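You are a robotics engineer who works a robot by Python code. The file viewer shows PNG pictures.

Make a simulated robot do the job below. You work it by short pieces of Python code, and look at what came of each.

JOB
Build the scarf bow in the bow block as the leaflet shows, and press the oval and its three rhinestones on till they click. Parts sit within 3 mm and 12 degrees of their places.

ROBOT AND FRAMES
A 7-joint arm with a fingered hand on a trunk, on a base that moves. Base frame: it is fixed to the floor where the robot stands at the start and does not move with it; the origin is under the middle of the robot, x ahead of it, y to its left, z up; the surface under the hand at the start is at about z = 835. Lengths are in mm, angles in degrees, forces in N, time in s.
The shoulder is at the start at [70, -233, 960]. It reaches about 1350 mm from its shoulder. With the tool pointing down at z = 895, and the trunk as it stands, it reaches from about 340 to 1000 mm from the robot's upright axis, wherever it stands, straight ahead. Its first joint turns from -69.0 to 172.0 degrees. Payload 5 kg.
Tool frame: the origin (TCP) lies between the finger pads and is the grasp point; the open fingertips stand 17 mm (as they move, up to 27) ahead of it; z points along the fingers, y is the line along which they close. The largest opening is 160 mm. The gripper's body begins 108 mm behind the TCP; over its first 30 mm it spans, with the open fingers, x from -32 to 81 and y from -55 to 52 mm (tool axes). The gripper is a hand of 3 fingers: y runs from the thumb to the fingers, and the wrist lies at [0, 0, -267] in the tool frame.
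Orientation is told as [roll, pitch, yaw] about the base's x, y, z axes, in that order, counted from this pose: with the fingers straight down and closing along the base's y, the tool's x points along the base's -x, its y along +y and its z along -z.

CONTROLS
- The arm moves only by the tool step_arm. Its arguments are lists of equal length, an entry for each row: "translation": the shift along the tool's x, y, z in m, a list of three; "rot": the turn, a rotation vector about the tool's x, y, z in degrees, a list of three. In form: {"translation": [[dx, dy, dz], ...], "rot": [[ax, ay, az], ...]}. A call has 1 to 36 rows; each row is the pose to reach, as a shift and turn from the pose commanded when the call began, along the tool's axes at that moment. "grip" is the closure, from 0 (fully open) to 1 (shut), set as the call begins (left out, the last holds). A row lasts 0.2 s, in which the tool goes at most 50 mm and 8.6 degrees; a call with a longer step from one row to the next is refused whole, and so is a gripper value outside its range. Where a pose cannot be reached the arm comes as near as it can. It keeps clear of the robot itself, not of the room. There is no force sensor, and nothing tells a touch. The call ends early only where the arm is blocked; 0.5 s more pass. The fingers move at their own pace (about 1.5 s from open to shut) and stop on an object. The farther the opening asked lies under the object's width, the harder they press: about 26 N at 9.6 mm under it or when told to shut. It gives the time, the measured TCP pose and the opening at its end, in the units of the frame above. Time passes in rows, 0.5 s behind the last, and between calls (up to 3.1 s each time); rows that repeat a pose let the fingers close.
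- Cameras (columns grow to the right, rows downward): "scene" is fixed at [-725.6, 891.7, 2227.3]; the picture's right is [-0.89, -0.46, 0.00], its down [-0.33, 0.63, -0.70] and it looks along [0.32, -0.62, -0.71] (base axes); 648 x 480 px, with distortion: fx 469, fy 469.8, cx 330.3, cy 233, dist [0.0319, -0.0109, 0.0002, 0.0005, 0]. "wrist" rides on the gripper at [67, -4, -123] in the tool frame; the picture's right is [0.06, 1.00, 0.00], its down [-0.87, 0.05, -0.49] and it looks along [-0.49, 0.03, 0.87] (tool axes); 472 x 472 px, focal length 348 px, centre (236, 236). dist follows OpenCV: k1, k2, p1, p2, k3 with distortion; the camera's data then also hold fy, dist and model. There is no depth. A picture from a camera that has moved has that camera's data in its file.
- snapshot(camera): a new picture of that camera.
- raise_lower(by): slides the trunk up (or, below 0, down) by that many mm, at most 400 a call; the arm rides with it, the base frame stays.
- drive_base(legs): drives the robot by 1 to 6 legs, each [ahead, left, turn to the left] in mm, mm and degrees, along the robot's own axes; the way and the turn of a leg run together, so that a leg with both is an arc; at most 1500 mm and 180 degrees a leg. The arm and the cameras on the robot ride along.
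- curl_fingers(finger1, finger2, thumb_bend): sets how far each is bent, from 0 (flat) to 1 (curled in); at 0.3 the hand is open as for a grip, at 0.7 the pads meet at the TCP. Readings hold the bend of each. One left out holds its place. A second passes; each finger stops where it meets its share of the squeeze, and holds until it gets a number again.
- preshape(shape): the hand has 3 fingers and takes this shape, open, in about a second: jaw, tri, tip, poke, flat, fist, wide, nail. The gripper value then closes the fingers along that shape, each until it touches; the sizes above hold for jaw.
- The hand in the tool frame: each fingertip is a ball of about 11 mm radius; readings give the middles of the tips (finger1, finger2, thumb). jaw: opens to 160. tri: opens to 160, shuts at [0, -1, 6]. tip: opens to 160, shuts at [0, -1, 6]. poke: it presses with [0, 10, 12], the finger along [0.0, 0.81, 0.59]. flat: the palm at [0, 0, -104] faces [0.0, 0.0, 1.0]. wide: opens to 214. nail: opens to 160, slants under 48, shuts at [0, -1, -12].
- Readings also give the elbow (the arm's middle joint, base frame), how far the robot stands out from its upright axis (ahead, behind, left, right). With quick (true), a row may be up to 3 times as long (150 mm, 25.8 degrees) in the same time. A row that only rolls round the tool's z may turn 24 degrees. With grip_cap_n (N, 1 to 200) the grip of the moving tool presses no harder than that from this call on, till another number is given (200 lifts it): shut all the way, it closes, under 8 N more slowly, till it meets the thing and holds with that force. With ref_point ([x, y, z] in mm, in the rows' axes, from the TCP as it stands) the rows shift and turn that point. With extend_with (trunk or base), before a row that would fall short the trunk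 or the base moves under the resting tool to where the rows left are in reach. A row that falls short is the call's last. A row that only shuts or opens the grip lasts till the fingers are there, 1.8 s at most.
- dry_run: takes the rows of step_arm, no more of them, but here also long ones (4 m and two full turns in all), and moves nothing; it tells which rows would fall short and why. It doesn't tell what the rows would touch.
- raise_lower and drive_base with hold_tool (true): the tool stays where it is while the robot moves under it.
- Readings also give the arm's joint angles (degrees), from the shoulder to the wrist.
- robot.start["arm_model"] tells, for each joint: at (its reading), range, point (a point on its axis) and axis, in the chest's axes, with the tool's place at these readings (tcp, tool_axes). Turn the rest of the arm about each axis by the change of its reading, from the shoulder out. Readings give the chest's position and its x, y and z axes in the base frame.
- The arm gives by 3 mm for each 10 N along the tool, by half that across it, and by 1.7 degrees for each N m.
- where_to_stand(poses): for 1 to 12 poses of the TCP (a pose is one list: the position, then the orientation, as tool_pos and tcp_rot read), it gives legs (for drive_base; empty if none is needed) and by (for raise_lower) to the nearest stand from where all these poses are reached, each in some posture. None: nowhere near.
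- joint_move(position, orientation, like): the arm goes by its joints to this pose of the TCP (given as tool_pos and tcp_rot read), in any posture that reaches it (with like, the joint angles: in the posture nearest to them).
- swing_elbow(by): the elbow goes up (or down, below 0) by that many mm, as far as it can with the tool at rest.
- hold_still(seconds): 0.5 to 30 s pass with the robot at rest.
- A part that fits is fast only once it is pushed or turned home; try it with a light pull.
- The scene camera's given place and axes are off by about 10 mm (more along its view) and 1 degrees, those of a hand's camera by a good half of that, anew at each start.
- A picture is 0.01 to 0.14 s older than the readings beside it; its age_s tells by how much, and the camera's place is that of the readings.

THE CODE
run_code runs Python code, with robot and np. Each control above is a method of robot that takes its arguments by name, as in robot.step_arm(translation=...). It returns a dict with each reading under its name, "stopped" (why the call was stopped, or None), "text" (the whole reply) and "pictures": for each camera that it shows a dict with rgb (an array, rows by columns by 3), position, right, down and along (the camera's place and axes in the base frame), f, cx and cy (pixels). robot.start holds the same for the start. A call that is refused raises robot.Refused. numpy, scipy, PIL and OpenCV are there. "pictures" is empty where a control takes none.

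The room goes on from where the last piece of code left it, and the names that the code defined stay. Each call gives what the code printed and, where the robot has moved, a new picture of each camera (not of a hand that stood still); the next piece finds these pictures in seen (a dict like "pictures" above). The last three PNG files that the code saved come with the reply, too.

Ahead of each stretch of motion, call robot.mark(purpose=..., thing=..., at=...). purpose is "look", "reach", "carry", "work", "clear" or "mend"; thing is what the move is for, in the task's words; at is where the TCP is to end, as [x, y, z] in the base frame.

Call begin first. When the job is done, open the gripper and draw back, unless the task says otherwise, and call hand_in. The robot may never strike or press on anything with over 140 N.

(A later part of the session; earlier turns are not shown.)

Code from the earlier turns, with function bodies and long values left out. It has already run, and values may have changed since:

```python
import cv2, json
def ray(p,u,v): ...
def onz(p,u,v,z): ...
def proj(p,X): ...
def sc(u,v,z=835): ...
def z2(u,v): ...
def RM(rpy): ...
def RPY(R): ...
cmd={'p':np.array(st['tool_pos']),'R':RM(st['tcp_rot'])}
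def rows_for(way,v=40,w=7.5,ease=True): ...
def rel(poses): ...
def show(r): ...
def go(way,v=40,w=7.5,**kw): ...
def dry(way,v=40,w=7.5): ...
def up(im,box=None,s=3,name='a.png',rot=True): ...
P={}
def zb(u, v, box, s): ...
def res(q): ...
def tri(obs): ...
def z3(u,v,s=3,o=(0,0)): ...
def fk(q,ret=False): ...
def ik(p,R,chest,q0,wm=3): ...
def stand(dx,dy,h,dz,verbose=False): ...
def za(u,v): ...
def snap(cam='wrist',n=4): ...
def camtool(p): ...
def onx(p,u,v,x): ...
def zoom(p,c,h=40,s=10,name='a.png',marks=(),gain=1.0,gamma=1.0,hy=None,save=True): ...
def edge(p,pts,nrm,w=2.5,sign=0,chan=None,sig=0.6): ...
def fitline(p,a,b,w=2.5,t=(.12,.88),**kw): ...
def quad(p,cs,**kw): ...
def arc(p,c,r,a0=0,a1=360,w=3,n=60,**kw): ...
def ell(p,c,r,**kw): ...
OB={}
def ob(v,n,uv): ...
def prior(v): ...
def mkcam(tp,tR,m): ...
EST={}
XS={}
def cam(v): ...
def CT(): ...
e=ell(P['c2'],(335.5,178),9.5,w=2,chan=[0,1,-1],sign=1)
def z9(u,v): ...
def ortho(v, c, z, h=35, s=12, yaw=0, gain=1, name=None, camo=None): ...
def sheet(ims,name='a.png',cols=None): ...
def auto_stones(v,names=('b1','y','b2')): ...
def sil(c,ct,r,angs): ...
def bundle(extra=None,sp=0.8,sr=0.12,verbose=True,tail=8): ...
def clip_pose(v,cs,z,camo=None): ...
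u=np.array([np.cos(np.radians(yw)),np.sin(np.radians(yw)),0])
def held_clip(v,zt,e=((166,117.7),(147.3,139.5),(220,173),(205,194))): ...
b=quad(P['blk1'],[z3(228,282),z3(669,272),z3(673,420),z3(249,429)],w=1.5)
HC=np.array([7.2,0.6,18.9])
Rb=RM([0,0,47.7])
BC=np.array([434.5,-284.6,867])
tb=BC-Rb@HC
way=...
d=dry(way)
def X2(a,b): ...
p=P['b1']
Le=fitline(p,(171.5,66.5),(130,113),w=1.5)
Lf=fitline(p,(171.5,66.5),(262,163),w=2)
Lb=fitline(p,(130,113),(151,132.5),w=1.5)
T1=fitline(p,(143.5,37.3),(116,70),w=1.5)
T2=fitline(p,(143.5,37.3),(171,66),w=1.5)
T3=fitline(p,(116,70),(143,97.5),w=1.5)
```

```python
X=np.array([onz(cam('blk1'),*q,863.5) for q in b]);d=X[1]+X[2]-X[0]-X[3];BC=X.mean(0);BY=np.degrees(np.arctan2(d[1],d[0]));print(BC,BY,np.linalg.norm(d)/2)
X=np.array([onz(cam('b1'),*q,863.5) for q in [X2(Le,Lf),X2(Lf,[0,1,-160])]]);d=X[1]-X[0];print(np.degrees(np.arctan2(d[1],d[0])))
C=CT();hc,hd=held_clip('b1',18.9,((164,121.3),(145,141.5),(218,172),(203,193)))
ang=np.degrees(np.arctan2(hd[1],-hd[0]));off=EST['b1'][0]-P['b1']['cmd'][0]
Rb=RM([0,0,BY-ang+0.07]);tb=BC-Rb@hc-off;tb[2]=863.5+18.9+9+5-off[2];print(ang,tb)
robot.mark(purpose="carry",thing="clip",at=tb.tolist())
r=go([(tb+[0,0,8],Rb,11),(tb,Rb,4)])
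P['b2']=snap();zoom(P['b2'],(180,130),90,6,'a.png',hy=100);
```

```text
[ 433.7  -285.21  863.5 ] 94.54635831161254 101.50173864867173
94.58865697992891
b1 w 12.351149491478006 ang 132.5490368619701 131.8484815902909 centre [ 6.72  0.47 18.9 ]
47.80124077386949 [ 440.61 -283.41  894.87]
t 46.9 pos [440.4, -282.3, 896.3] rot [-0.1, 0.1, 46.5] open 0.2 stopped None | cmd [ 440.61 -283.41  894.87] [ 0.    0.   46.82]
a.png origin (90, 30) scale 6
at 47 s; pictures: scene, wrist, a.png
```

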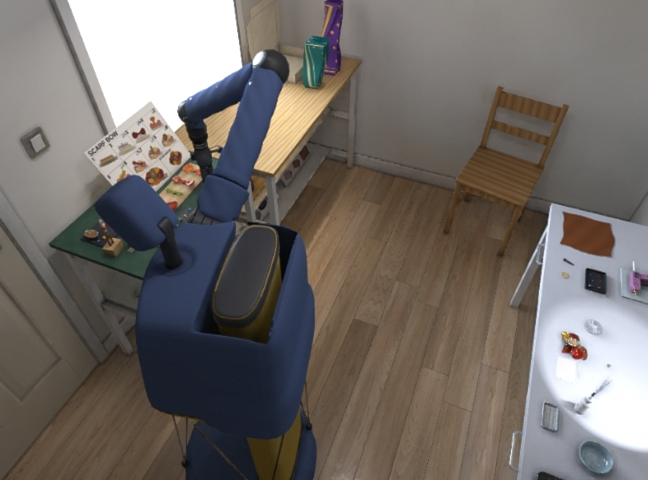

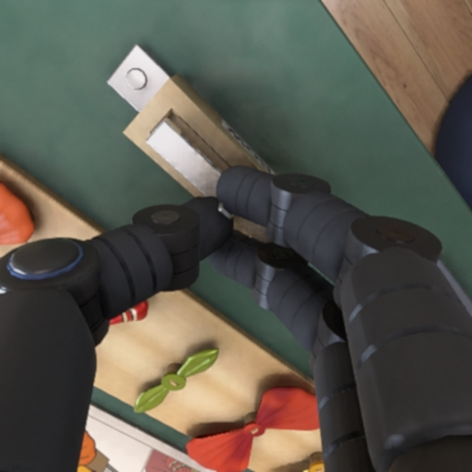

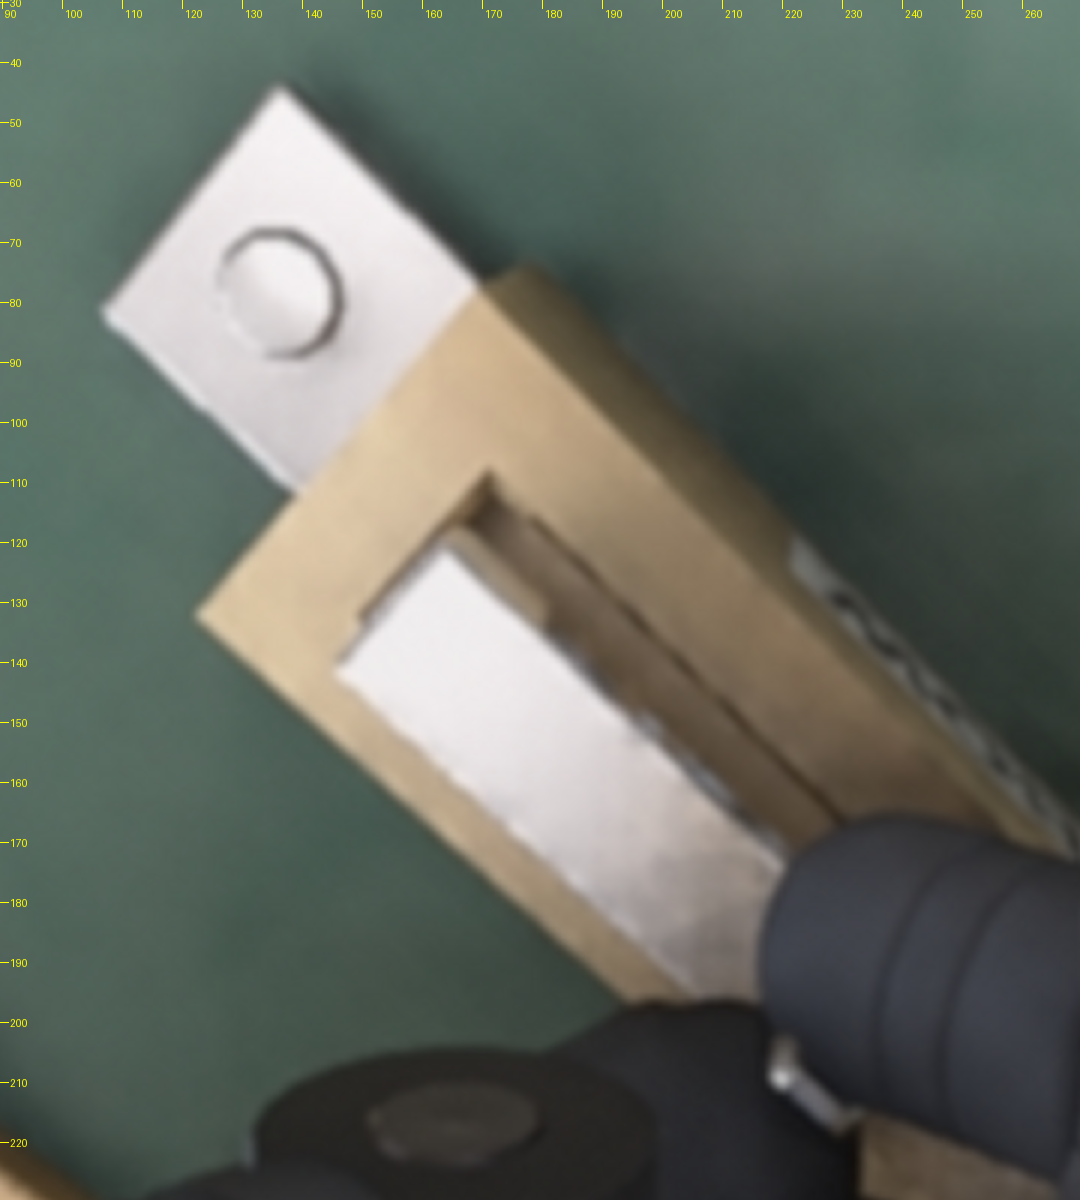

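```python
def block_obs(v,w=2.5):
    p=P[v];c=cam(v);pr=lambda n:proj(c,XS[n])
    far=lambda n,t:proj(c,XS[n]+t*np.array([np.cos(np.radians(BY)),np.sin(np.radians(BY)),0]))
    Le=fitline(p,pr('blk0'),pr('blk3'),w=w);Lf=fitline(p,pr('blk0'),far('blk0',55),w=w);Lb=fitline(p,pr('blk3'),far('blk3',30),w=w)
    ob(v,'blk0',X2(Le,Lf));ob(v,'blk3',X2(Le,Lb))
    T1=fitline(p,pr('tab0'),pr('tab1'),w=w);T2=fitline(p,pr('tab0'),far('tab0',17),w=w);T3=fitline(p,pr('tab1'),far('tab1',17),w=w)
    ob(v,'tab0',X2(T1,T2));ob(v,'tab1',X2(T1,T3))
    print({n:OB[n][v].round(1).tolist() for n in('blk0','blk3','tab0','tab1')})
    return Lf,Lb
Lf,Lb=block_obs('b2',4)
ob('b2','pk0',(171.3,107.3));ob('b2','ghub',(174,381.8));ob('b2','rhub',(253.7,429.5))
OB['ghub'].pop('b2');OB['rhub'].pop('b2')
bundle(tail=2)
tp,tR=EST['b2'];zb_=(XS['blk0'][2]+XS['blk3'][2])/2
hc,hd=held_clip('b2',18.9,((164,121),(145,141.7),(218,172),(203,193)))
u=np.array([np.cos(np.radians(BY)),np.sin(np.radians(BY)),0])
e=(XS['blk0']+XS['blk3'])/2;pkc=(XS['pk0']+XS['pk1'])/2
X=np.array([onz(cam('blk1'),*q,zb_) for q in b]);BC=X.mean(0)
print('block',BC,e+u*50.7,pkc+u*42.3,'clip',tp+tR@hc,'yaw',np.degrees(np.arctan2(*(tR@hd)[1::-1])))
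for L,ys in((Lf,(80,170)),(Lb,(135,190))):
    X=np.array([onz(cam('b2'),*X2(L,[0,1,-y]),zb_) for y in ys]);d=X[1]-X[0];print(np.degrees(np.arctan2(d[1],d[0])))
```

```text
Traceback (most recent call last):
  File "code45", line 11, in <module>
    Lf,Lb=block_obs('b2',4)
          ~~~~~~~~~^^^^^^^^
  File "code45", line 5, in block_obs
    Le=fitline(p,pr('blk0'),pr('blk3'),w=w);Lf=fitline(p,pr('blk0'),far('blk0',55),w=w);Lb=fitline(p,pr('blk3'),far('blk3',30),w=w)
  File "code21", line 40, in fitline
    vx,vy,x0,y0=cv2.fitLine(q.astype(np.float32),cv2.DIST_HUBER,0.2,.001,.001).ravel()
                ~~~~~~~~~~~^^^^^^^^^^^^^^^^^^^^^^^^^^^^^^^^^^^^^^^^^^^^^^^^^^^
cv2.error: OpenCV(4.12.0) /io/opencv/modules/imgproc/src/linefit.cpp:50: error: (-215:Assertion failed) count > 0 in function 'fitLine2D_wods'
at 47 s; pictures: none, as the robot has not moved
```

```python
print([proj(cam('b2'),XS[n]) for n in('blk0','blk3','tab0','tab1')])
p=P['b2']
Le=fitline(p,(170,77.5),(122,132),w=1.5);Lf=fitline(p,(170,77.5),(262,168),w=2);Lb=fitline(p,(122,132),(193,195),w=1.5)
ob('b2','blk0',X2(Le,Lf));ob('b2','blk3',X2(Le,Lb))
T1=fitline(p,(136,43.3),(106,81.7),w=1.5);T2=fitline(p,(136,43.3),(169.5,77),w=1.5);T3=fitline(p,(106,81.7),(138.5,112),w=1.5)
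ob('b2','tab0',X2(T1,T2));ob('b2','tab1',X2(T1,T3));ob('b2','pk0',(171.3,107.3))
bundle(tail=2)
tp,tR=EST['b2'];zb_=(XS['blk0'][2]+XS['blk3'][2])/2
hc,hd=held_clip('b2',18.9,((164,121),(145,141.7),(218,172),(203,193)))
u=np.array([np.cos(np.radians(BY)),np.sin(np.radians(BY)),0])
e=(XS['blk0']+XS['blk3'])/2;pkc=(XS['pk0']+XS['pk1'])/2
X=np.array([onz(cam('blk1'),*q,zb_) for q in b]);BC=X.mean(0)
print('block',BC,e+u*50.7,pkc+u*42.3,'clip',tp+tR@hc,'yaw',np.degrees(np.arctan2(*(tR@hd)[1::-1])))
for L,ys in((Lf,(80,170)),(Lb,(135,190))):
    X=np.array([onz(cam('b2'),*X2(L,[0,1,-y]),zb_) for y in ys]);d=X[1]-X[0];print(np.degrees(np.arctan2(d[1],d[0])))
print([np.round(onz(cam('blk1'),*q,zb_),1) for q in [(89.7,106.8),(92.8,129.6),z3(634,313),z3(636,382)]])
```

```text
[array([172.35,  81.21]), array([125.09, 135.04]), array([139.01,  47.57]), array([109.05,  85.42])]
mount [ 2.78  4.34 -4.81 -0.18  0.44  0.29 -0.01] +- [0.41 0.42 0.5  0.13 0.1  0.08 0.1 ] cost 55.5
tabc [817.24 263.04 833.44] max err 1.3 hi
b1 est-cmd [-2.05  2.13  1.59] [-0.24 -0.08 -0.06]
b2 est-cmd [-0.96  1.55  1.87] [-0.14 -0.03 -0.22]
b2 w 12.090278486610652 ang 132.09382647473967 132.08741643544946 centre [ 6.82  0.5  18.9 ]
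block [ 433.93 -285.6   862.45] [ 434.16 -285.96  862.45] [ 433.93 -285.85  862.1 ] clip [ 434.61 -286.52  877.84] yaw 94.50787756712445
97.90558635865547
94.43022900459039
[array([ 429.9, -328.5,  862.4]), array([ 445. , -327.5,  862.4]), array([ 422.9, -244.6,  862.4]), array([ 438.2, -243.6,  862.4])]
at 47 s; pictures: none, as the robot has not moved
```

```python
tb=cmd['p']+[-0.6,0.6,0];Rb=cmd['R']
robot.mark(purpose="carry",thing="clip",at=(tb-[0,0,13.3]).tolist())
r=go([(tb-[0,0,2],Rb),(tb-[0,0,13.3],Rb,2.5)]);print(r['chest position'],r['chest axes'],r['fingertips'])
P['b3']=snap();zoom(P['b3'],(180,140),90,6,'a.png',hy=100);
```

```text
t 48.4 pos [438.3, -280.1, 886.0] rot [0.0, 0.1, 46.7] open 0.2 stopped None | cmd [ 440.01 -282.81  881.57] [ 0.    0.   46.82]
[-117.5, 387.9, 1207.8] [[0.9491, 0.3149, -0.0009], [-0.3149, 0.9491, 0.0059], [0.0027, -0.0053, 1.0]] [[15.1, 6.3, 5.1], [-15.1, 4.1, 5.6], [-0.3, -8.2, 3.8]]
a.png origin (90, 40) scale 6
at 48 s; pictures: scene, wrist, a.png
```

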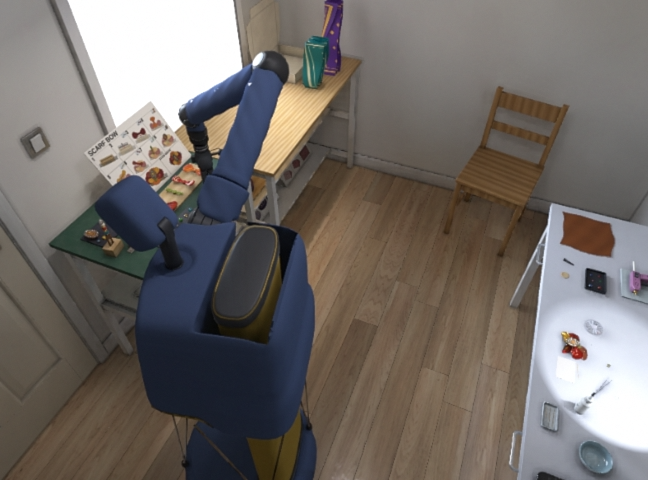

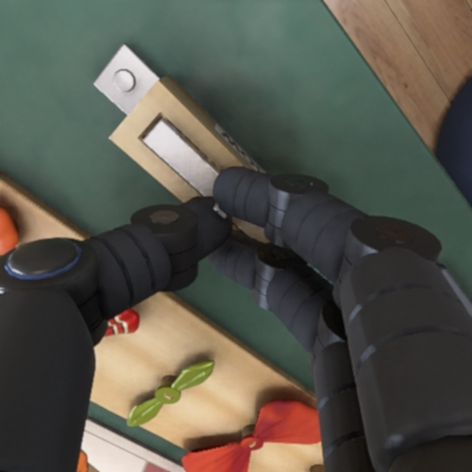

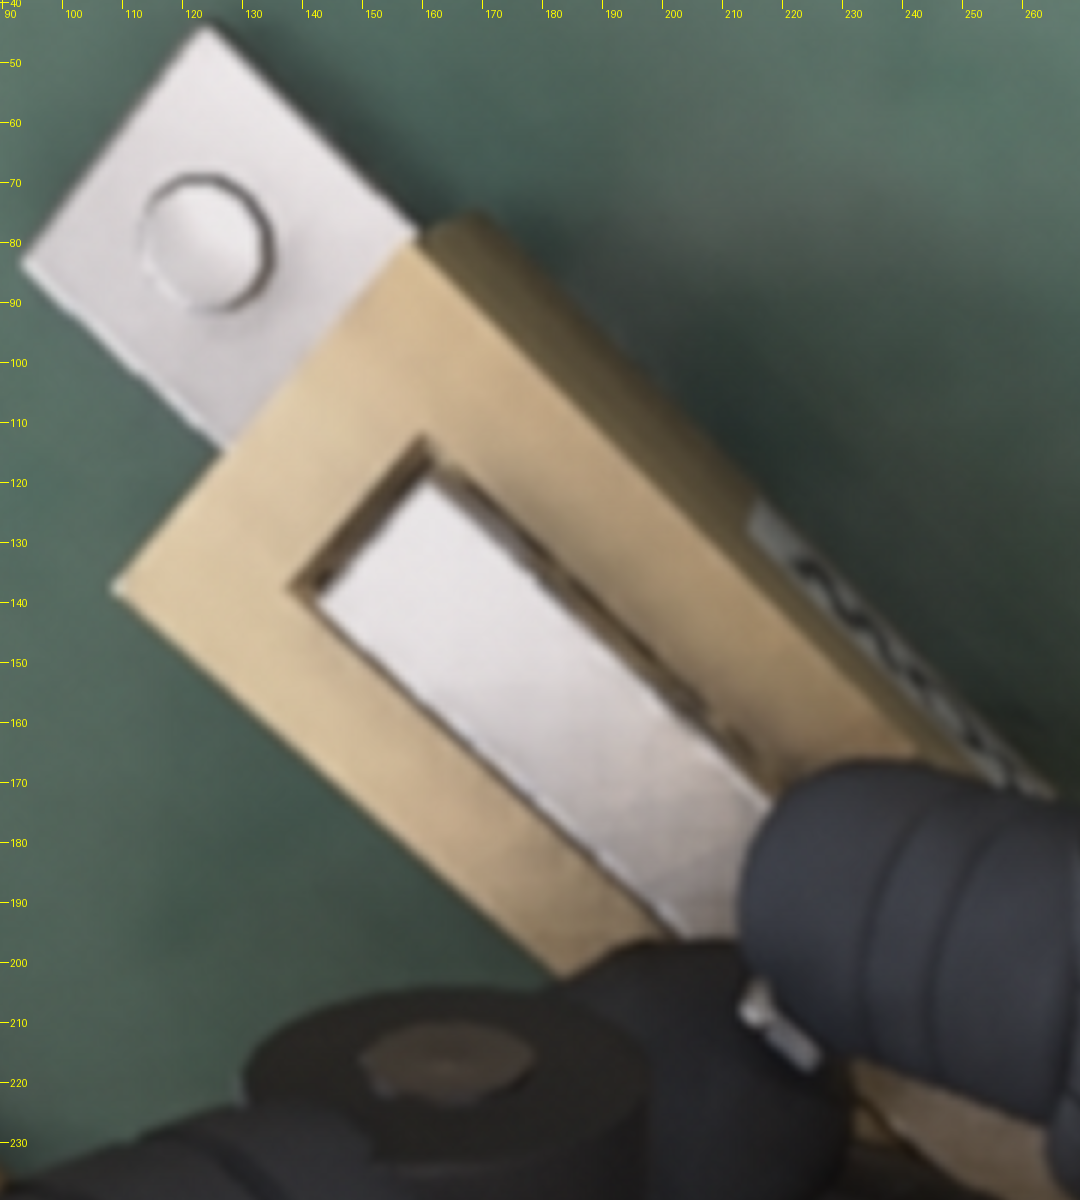

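```python
robot.mark(purpose="clear",thing="clip",at=(cmd['p']+[0,0,35]).tolist())
p0=cmd['p'].copy()
r=go([(p0+[0,0,1],Rb),(p0+[0,0,2],Rb),(p0+[0,0,3],Rb),(p0+[0,0,6],Rb),(p0+[0,0,35],Rb,10)],grip=0.8)
P['b4']=snap();up(P['b4']['rgb'],None,3,rot=False);print(r['fingertips'])
```

```text
t 50.4 pos [438.6, -280.0, 918.1] rot [-0.1, 0.1, 46.5] open 33.6 stopped None | cmd [ 440.01 -282.81  916.57] [ 0.    0.   46.82]
[[15.3, 26.9, 6.5], [-14.2, 26.7, 6.3], [-0.4, -27.9, 4.7]]
at 50 s; pictures: scene, wrist, a.png
```

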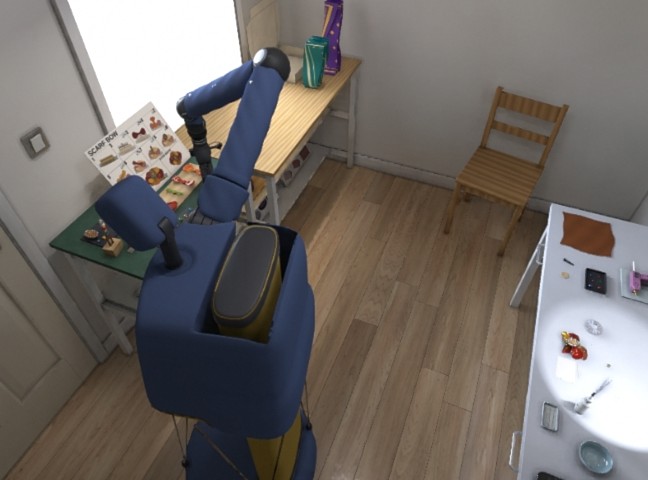

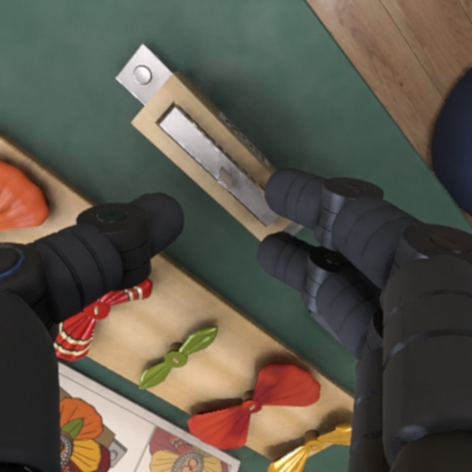

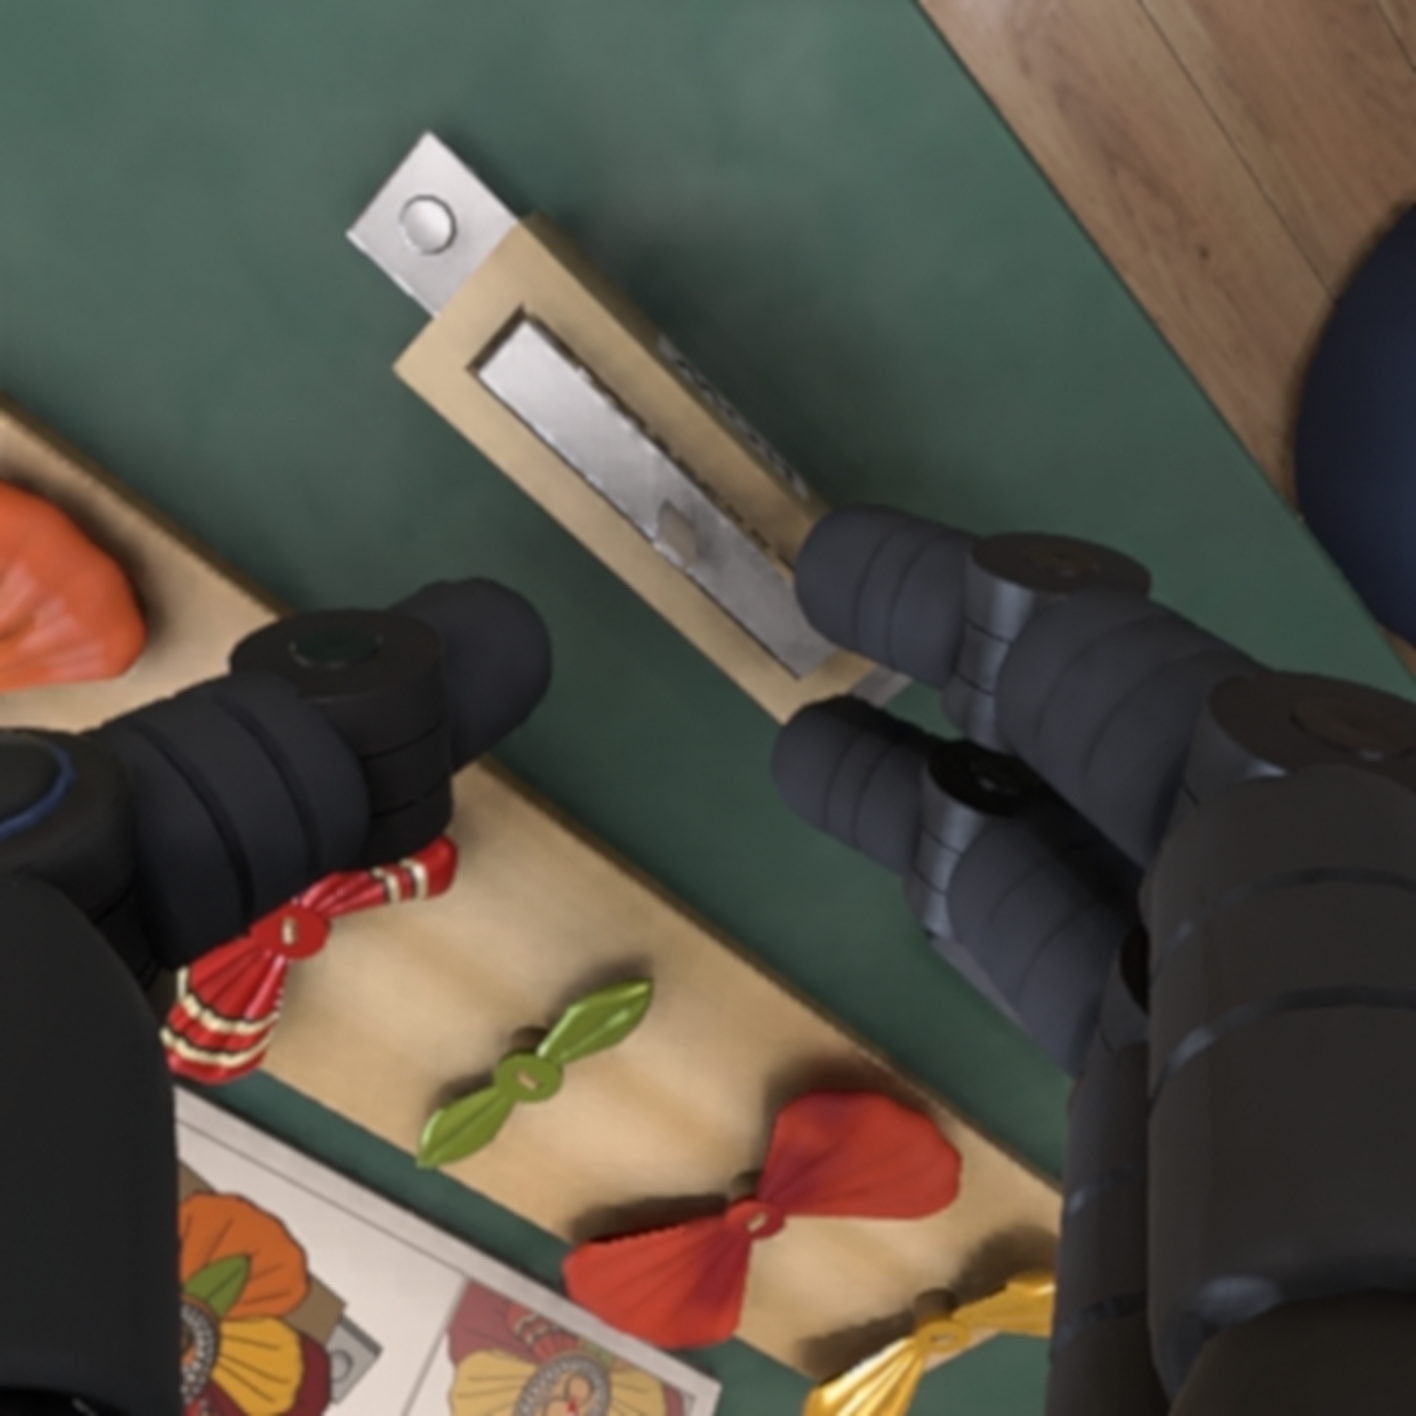

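```python
def opatch(v,c,h,s=6,camo=None):
    cm=camo or cam(v);n=int(2*h*s);g=(np.arange(n)+.5)/s-h
    A,B=np.meshgrid(g,g,indexing='ij')
    X=np.stack([c[0]+A,c[1]+B,np.full_like(A,c[2])],-1)-cm['position']
    d=X@cm['along'];u=cm['cx']+cm['f']*(X@cm['right'])/d;w=cm['cy']+cm['f']*(X@cm['down'])/d
    return cv2.remap(P[v]['rgb'].astype(np.float32),u.astype(np.float32),w.astype(np.float32),cv2.INTER_CUBIC)
def track(v,n,ref,h=4,sr=4,thr=0.85,s=6):
    X=onz(cam(ref),*OB[n][ref],XS[n][2]);uv=proj(cam(v),X)
    if not(8<uv[0]<464 and 8<uv[1]<464): return None
    T=opatch(ref,X,h,s);I=opatch(v,X,h+sr,s)
    m=cv2.matchTemplate(I,T,cv2.TM_CCOEFF_NORMED);i,j=np.unravel_index(m.argmax(),m.shape)
    if m.max()<thr or not(0<i<m.shape[0]-1 and 0<j<m.shape[1]-1): print('  no',n,round(float(m.max()),2));return None
    sub=lambda a,b,c:(a-c)/(2*(a-2*b+c))
    sh=np.array([i+sub(*m[i-1:i+2,j]),j+sub(*m[i,j-1:j+2])])/s-sr
    ob(v,n,proj(cam(v),X+[sh[0],sh[1],0]));print('  ',n,sh,round(float(m.max()),2));return sh
for v in('b3','b4'):
    print(v)
    for n in('blk0','blk3','tab0','tab1'): track(v,n,'b2')
for n in('ghub','rhub','yhub','gtip','gtip2'): track('b4',n,'b1',h=7 if 'hub' in n else 4)
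ob('b4','phub',z3(290,932));ob('blk1','phub',z3(983,545,6,(20,200)))
bundle(tail=3)
for n in('blk0','blk3','tab0','ghub','rhub','yhub','phub','gtip','gtip2'): print(n,XS[n])
sheet([ortho('b4',(434,-285.8),z,52,7,94.5,1.1) for z in (863,866)])
zoom(P['b4'],(225,180),22,20,'b.png');
```

```text
b3
   blk0 [-0.04  0.11] 0.99
   blk3 [0.57 0.04] 1.0
   tab0 [0.42 0.  ] 1.0
   tab1 [0.55 0.04] 1.0
b4
   blk0 [0.47 0.52] 0.99
   blk3 [0.19 0.6 ] 0.99
   tab0 [0.1 0.5] 1.0
   tab1 [0.53 0.57] 0.99
   ghub [0.44 0.87] 0.98
   rhub [0.68 1.12] 0.97
   yhub [0.49 1.48] 0.95
   gtip [0.26 0.58] 0.96
   gtip2 [0.3  0.78] 0.98
mount [ 2.72  4.33 -4.84 -0.15  0.44  0.29 -0.01] +- [0.4  0.41 0.49 0.12 0.1  0.08 0.1 ] cost 61.8
tabc [817.19 263.04 833.37] max err 1.3 hi
b2 est-cmd [-0.8   1.75  2.  ] [-0.15 -0.02 -0.22]
b3 est-cmd [-2.17  3.23  4.24] [-0.11  0.07 -0.16]
b4 est-cmd [-1.63  2.51  1.36] [-0.23  0.02 -0.25]
blk0 [ 421.91 -337.32  863.93]
blk3 [ 454.47 -335.28  862.62]
tab0 [ 427.97 -358.77  836.73]
ghub [ 566.74 -190.66  854.92]
rhub [ 557.09 -106.56  855.92]
yhub [548.9  -22.2  855.89]
phub [ 574.53 -263.12  854.47]
gtip [ 613.43 -186.54  855.38]
gtip2 [ 519.58 -194.62  852.97]
b.png origin (203, 158) scale 20
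at 50 s; pictures: a.png, b.png
```

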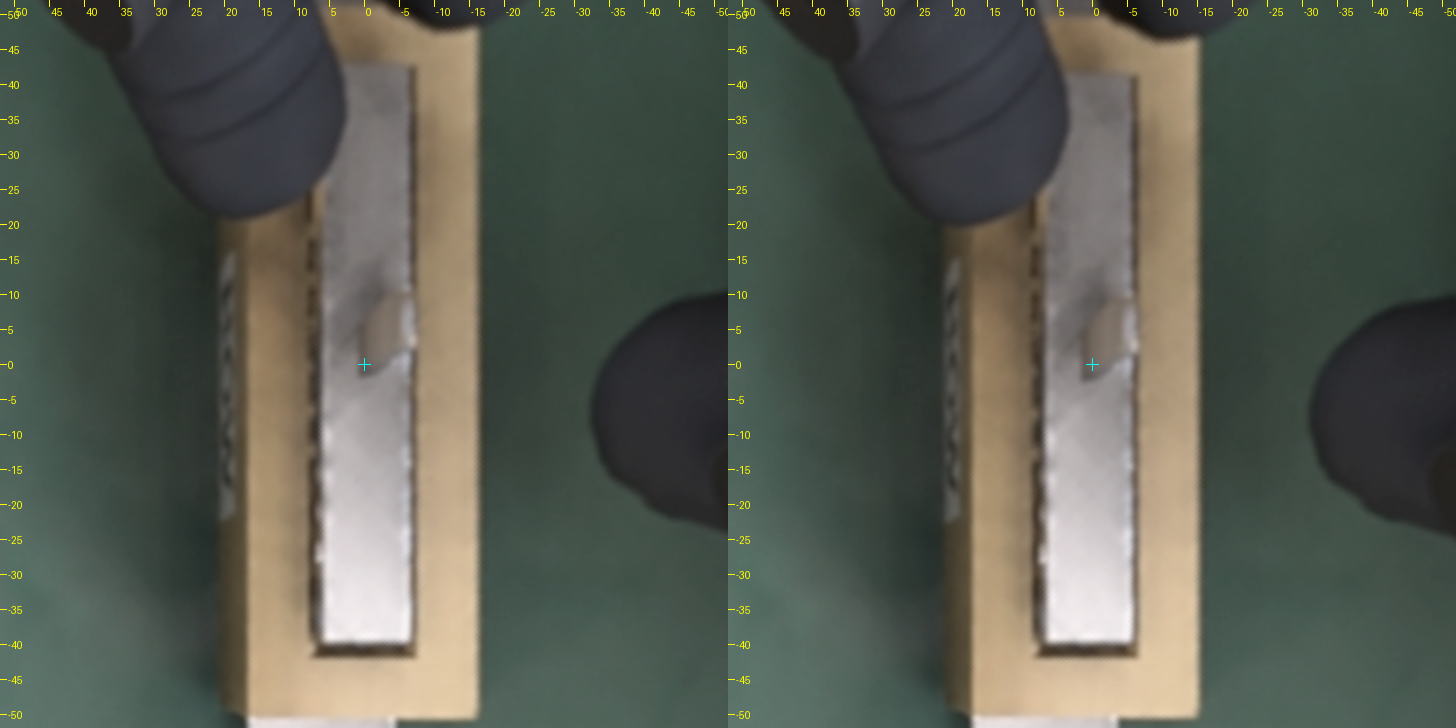

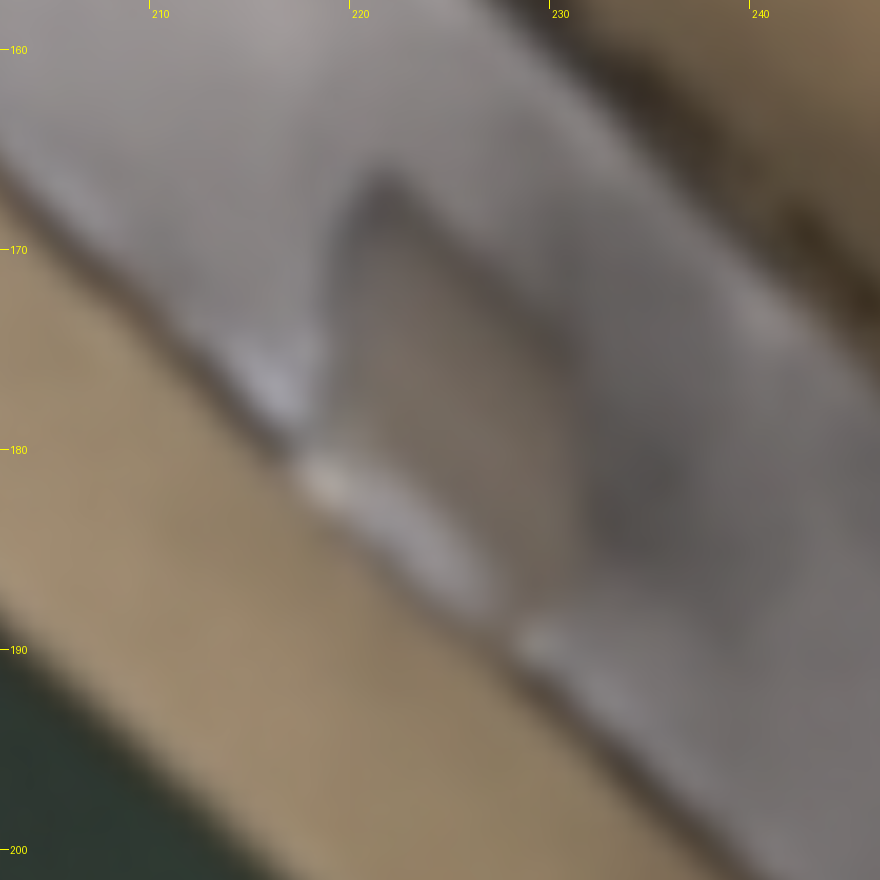

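```python
robot.mark(purpose="reach",thing="dark red bow",at=[470,-255,925])
r=robot.preshape(shape='nail')
r=go([((470,-255,925),RM([0,0,10]))])
P['b5']=snap();up(P['b5']['rgb'],None,3,rot=False);print(r['fingertips'])
```

```text
t 52.8 pos [468.3, -252.6, 925.7] rot [-0.2, -0.1, 9.7] open 159.6 stopped None | cmd [ 470. -255.  925.] [ 0.  0. 10.]
[[14.8, 90.1, 6.3], [-14.8, 90.0, 7.1], [-0.6, -91.0, 5.5]]
at 53 s; pictures: scene, wrist, a.png
```

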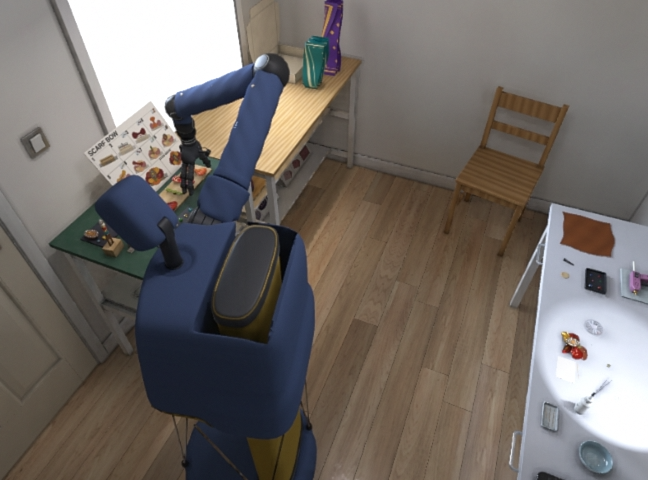

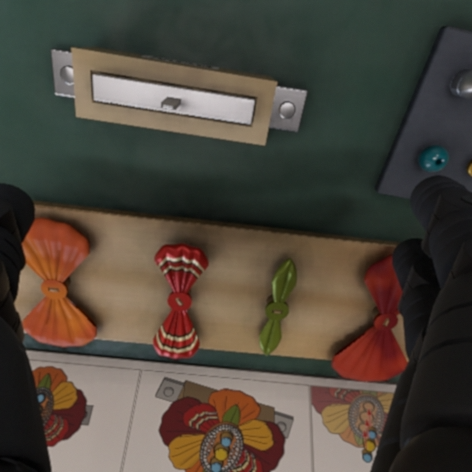

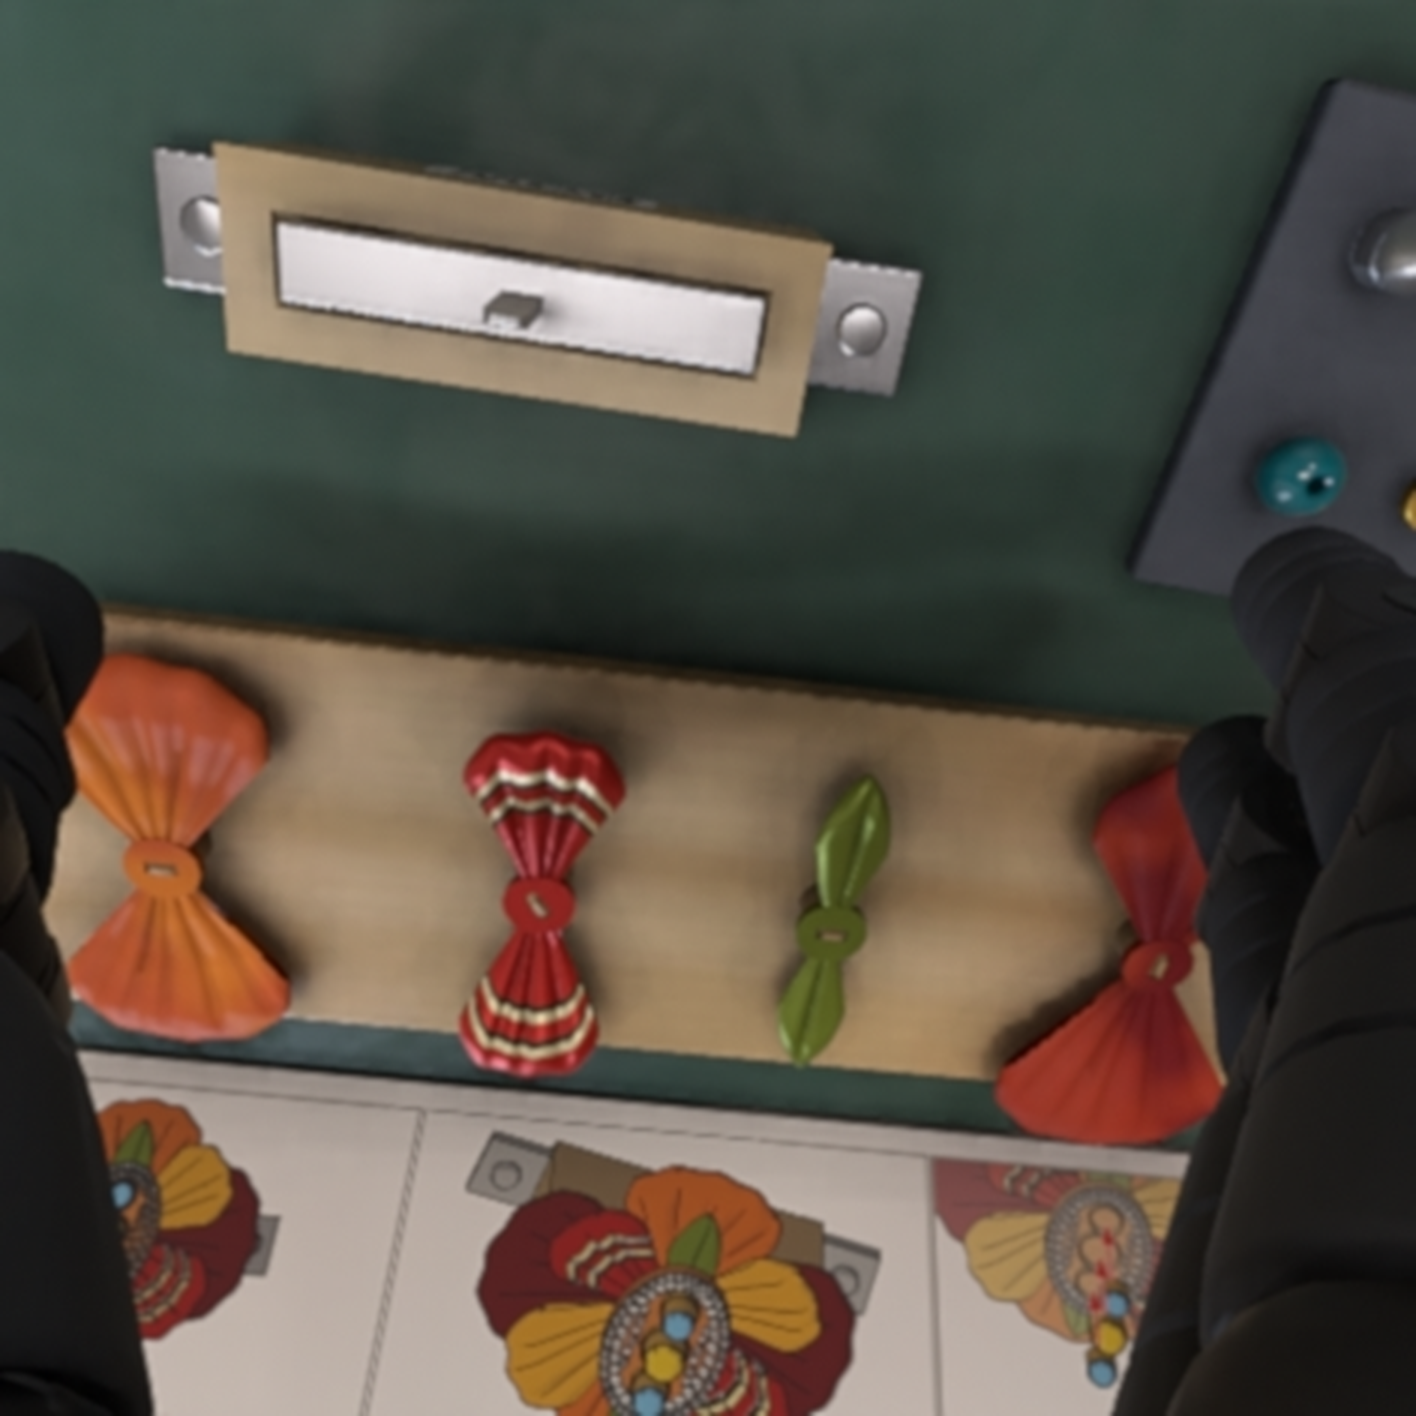

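```python
v='b5';p=P[v]
q=quad(p,[z3(214,143),z3(832,245),z3(796,436),z3(229,351)],w=1.5)
for i in range(4): ob(v,'blk%d'%i,q[i])
ob(v,'tab0',z3(153,148));ob(v,'tab1',z3(165,287));ob(v,'tab2',z3(922,272));ob(v,'tab3',z3(894,396))
ob('blk1','tab2',z3(757,295));ob('blk1','tab3',z3(757,392))
q5=quad(p,[z3(278,220),z3(765,298),z3(753,374),z3(281,301)],w=1.2,chan=[0,0,1])
p4=P['b4'];E1=fitline(p4,z3(528,320),z3(478,373),w=1.2,chan=[0,0,1]);E2=fitline(p4,z3(528,320),z3(780,577),w=1.2,chan=[0,0,1]);E3=fitline(p4,z3(478,373),z3(800,674),w=1.2,chan=[0,0,1])
ob(v,'cl0',q5[0]);ob(v,'cl3',q5[3]);ob(v,'cl2',q5[2]);ob('b4','cl0',X2(E1,E2));ob('b4','cl3',X2(E1,E3));ob('b4','cl2',z3(800,676))
ob('blk1','ohub',z3(354,570,6,(20,200)));ob(v,'ohub',z3(161,869))
for n in('ghub','rhub','phub'): track(v,n,'blk1',h=7,thr=.8)
for n in('gtip','gtip2'): track(v,n,'blk1',thr=.8)
ob(v,'post',z3(508,321));ob('b4','post',(222.6,184.8))
bundle(tail=3)
for n in('blk0','blk1','blk2','blk3','tab0','tab2','cl0','cl2','cl3','post','ohub','ghub','rhub','yhub','phub','gtip','gtip2'): print(n,XS[n])
zoom(P['b5'],(171,103),16,30,'a.png',marks=[OB['post']['b5']]);
sheet([ortho(v,XS['rhub'],855,65,5,5,1.2) for v in('blk1','b1','b4','b5')],'b.png',2)
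```

```text
ghub [ 0.48 -0.73] 0.83
   rhub [ 0.33 -0.18] 0.97
   phub [ 0.01 -1.38] 0.92
  no gtip 0.43
  no gtip2 0.7
mount [ 2.63  4.44 -4.92 -0.11  0.41  0.26 -0.01] +- [0.4  0.41 0.49 0.12 0.1  0.08 0.1 ] cost 75.1
tabc [817.15 263.05 833.15] max err 1.3 hi
b3 est-cmd [-2.28  3.1   4.45] [-0.12  0.04 -0.15]
b4 est-cmd [-1.68  2.36  1.42] [-0.22 -0.01 -0.25]
b5 est-cmd [-1.35  2.98  0.87] [-0.22 -0.03 -0.3 ]
blk0 [ 421.74 -337.46  864.21]
blk1 [ 413.58 -236.67  861.24]
blk2 [ 446.06 -234.11  863.65]
blk3 [ 454.22 -335.44  863.32]
tab0 [ 427.97 -359.    836.79]
tab2 [ 416.14 -215.16  837.72]
cl0 [ 430.51 -326.27  866.82]
cl2 [ 436.29 -245.02  866.35]
cl3 [ 442.76 -325.29  866.64]
post [ 433.98 -285.26  884.74]
ohub [ 582.94 -353.23  854.57]
ghub [ 566.42 -191.03  855.34]
rhub [ 556.85 -106.93  856.18]
yhub [548.85 -22.34 855.81]
phub [ 573.99 -263.54  855.05]
gtip [ 613.01 -186.94  855.83]
gtip2 [ 519.33 -195.    853.36]
a.png origin (155, 87) scale 30
at 53 s; pictures: a.png, b.png
```

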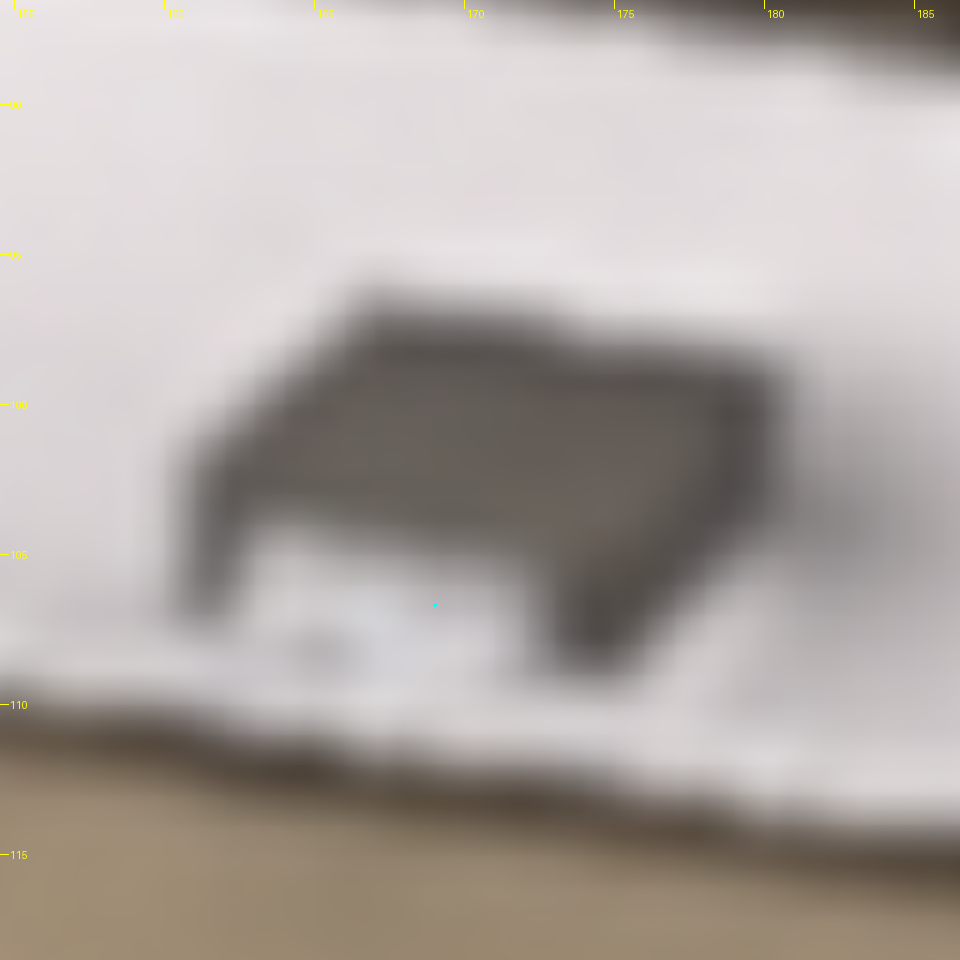

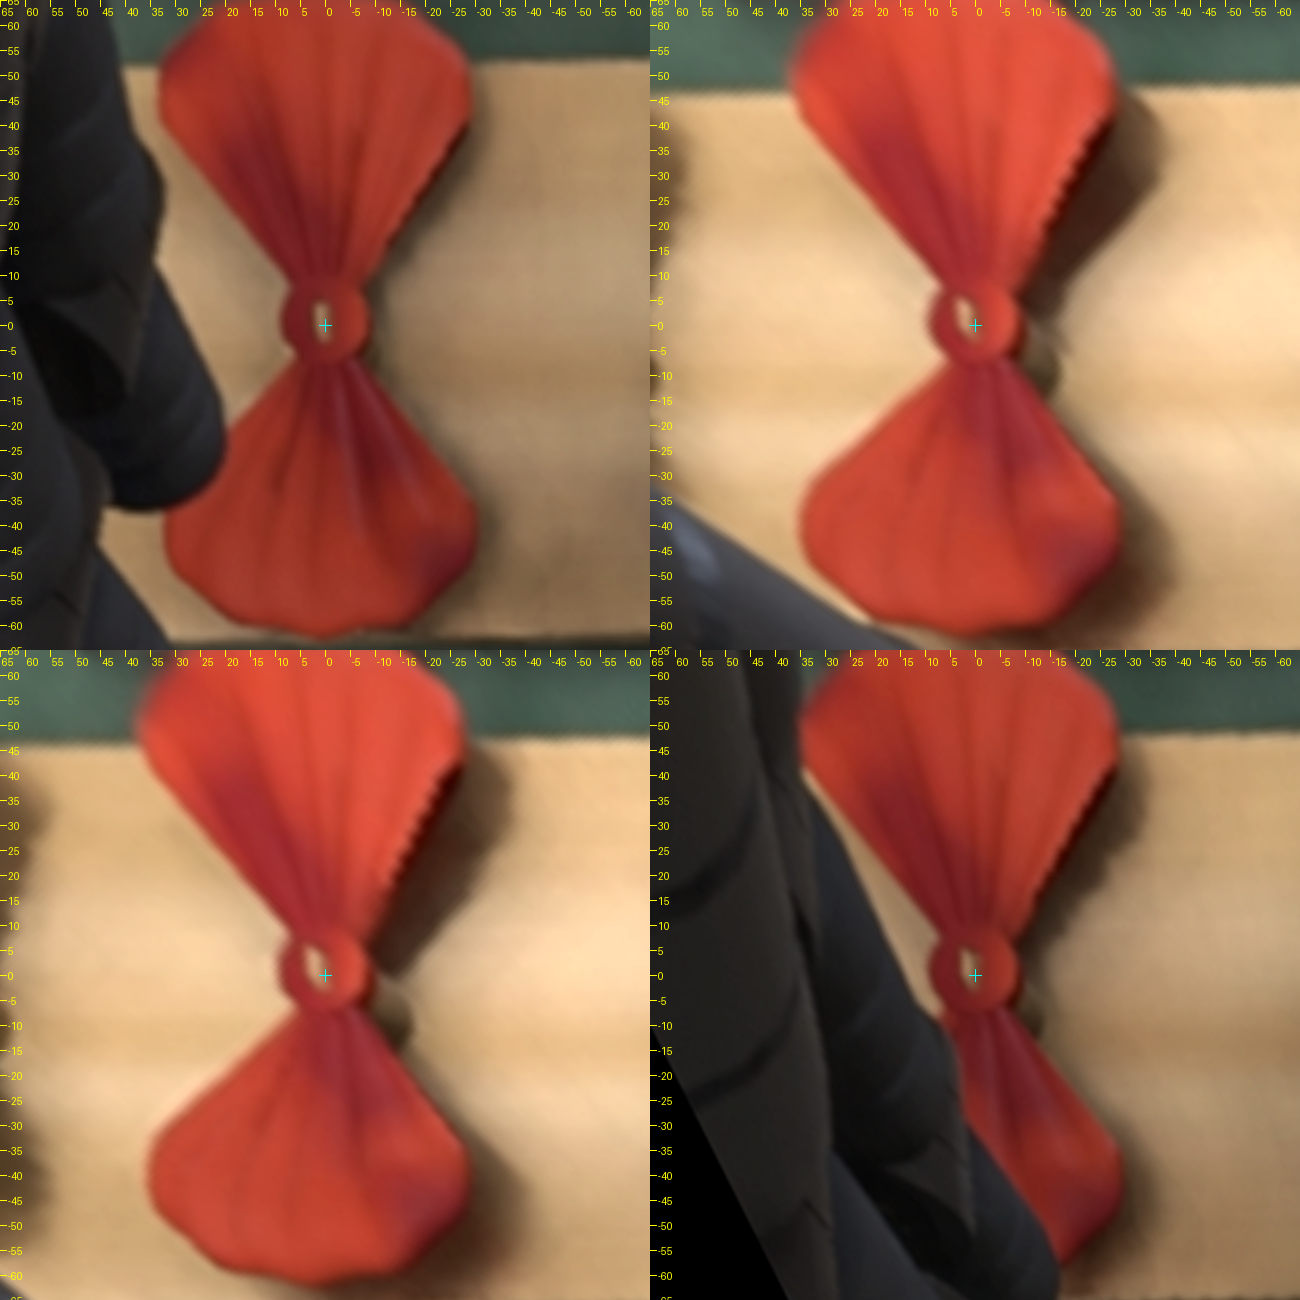

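```python
ob('b5','post',(167.4,106.7))
OFFM=np.array([-1.5,2.4,1.0])
t1=np.array([557,-107,895])-OFFM
robot.mark(purpose="reach",thing="dark red bow",at=t1.tolist())
r=go([((530,-155,920),RM([0,0,7]),24),(t1+[-2,-5,10],RM([0,0,6]),16),(t1,RM([0,0,6]),4)],grip=0.8)
P['r1']=snap();up(P['r1']['rgb'],None,3,rot=False);print(r['fingertips'])
```

```text
t 55.7 pos [555.8, -108.0, 896.1] rot [-0.2, -0.1, 6.2] open 32.9 stopped None | cmd [ 558.5 -109.4  894. ] [0. 0. 6.]
[[15.6, 25.9, -11.8], [-14.5, 25.3, -12.3], [0.0, -27.9, -12.9]]
at 56 s; pictures: scene, wrist, a.png
```

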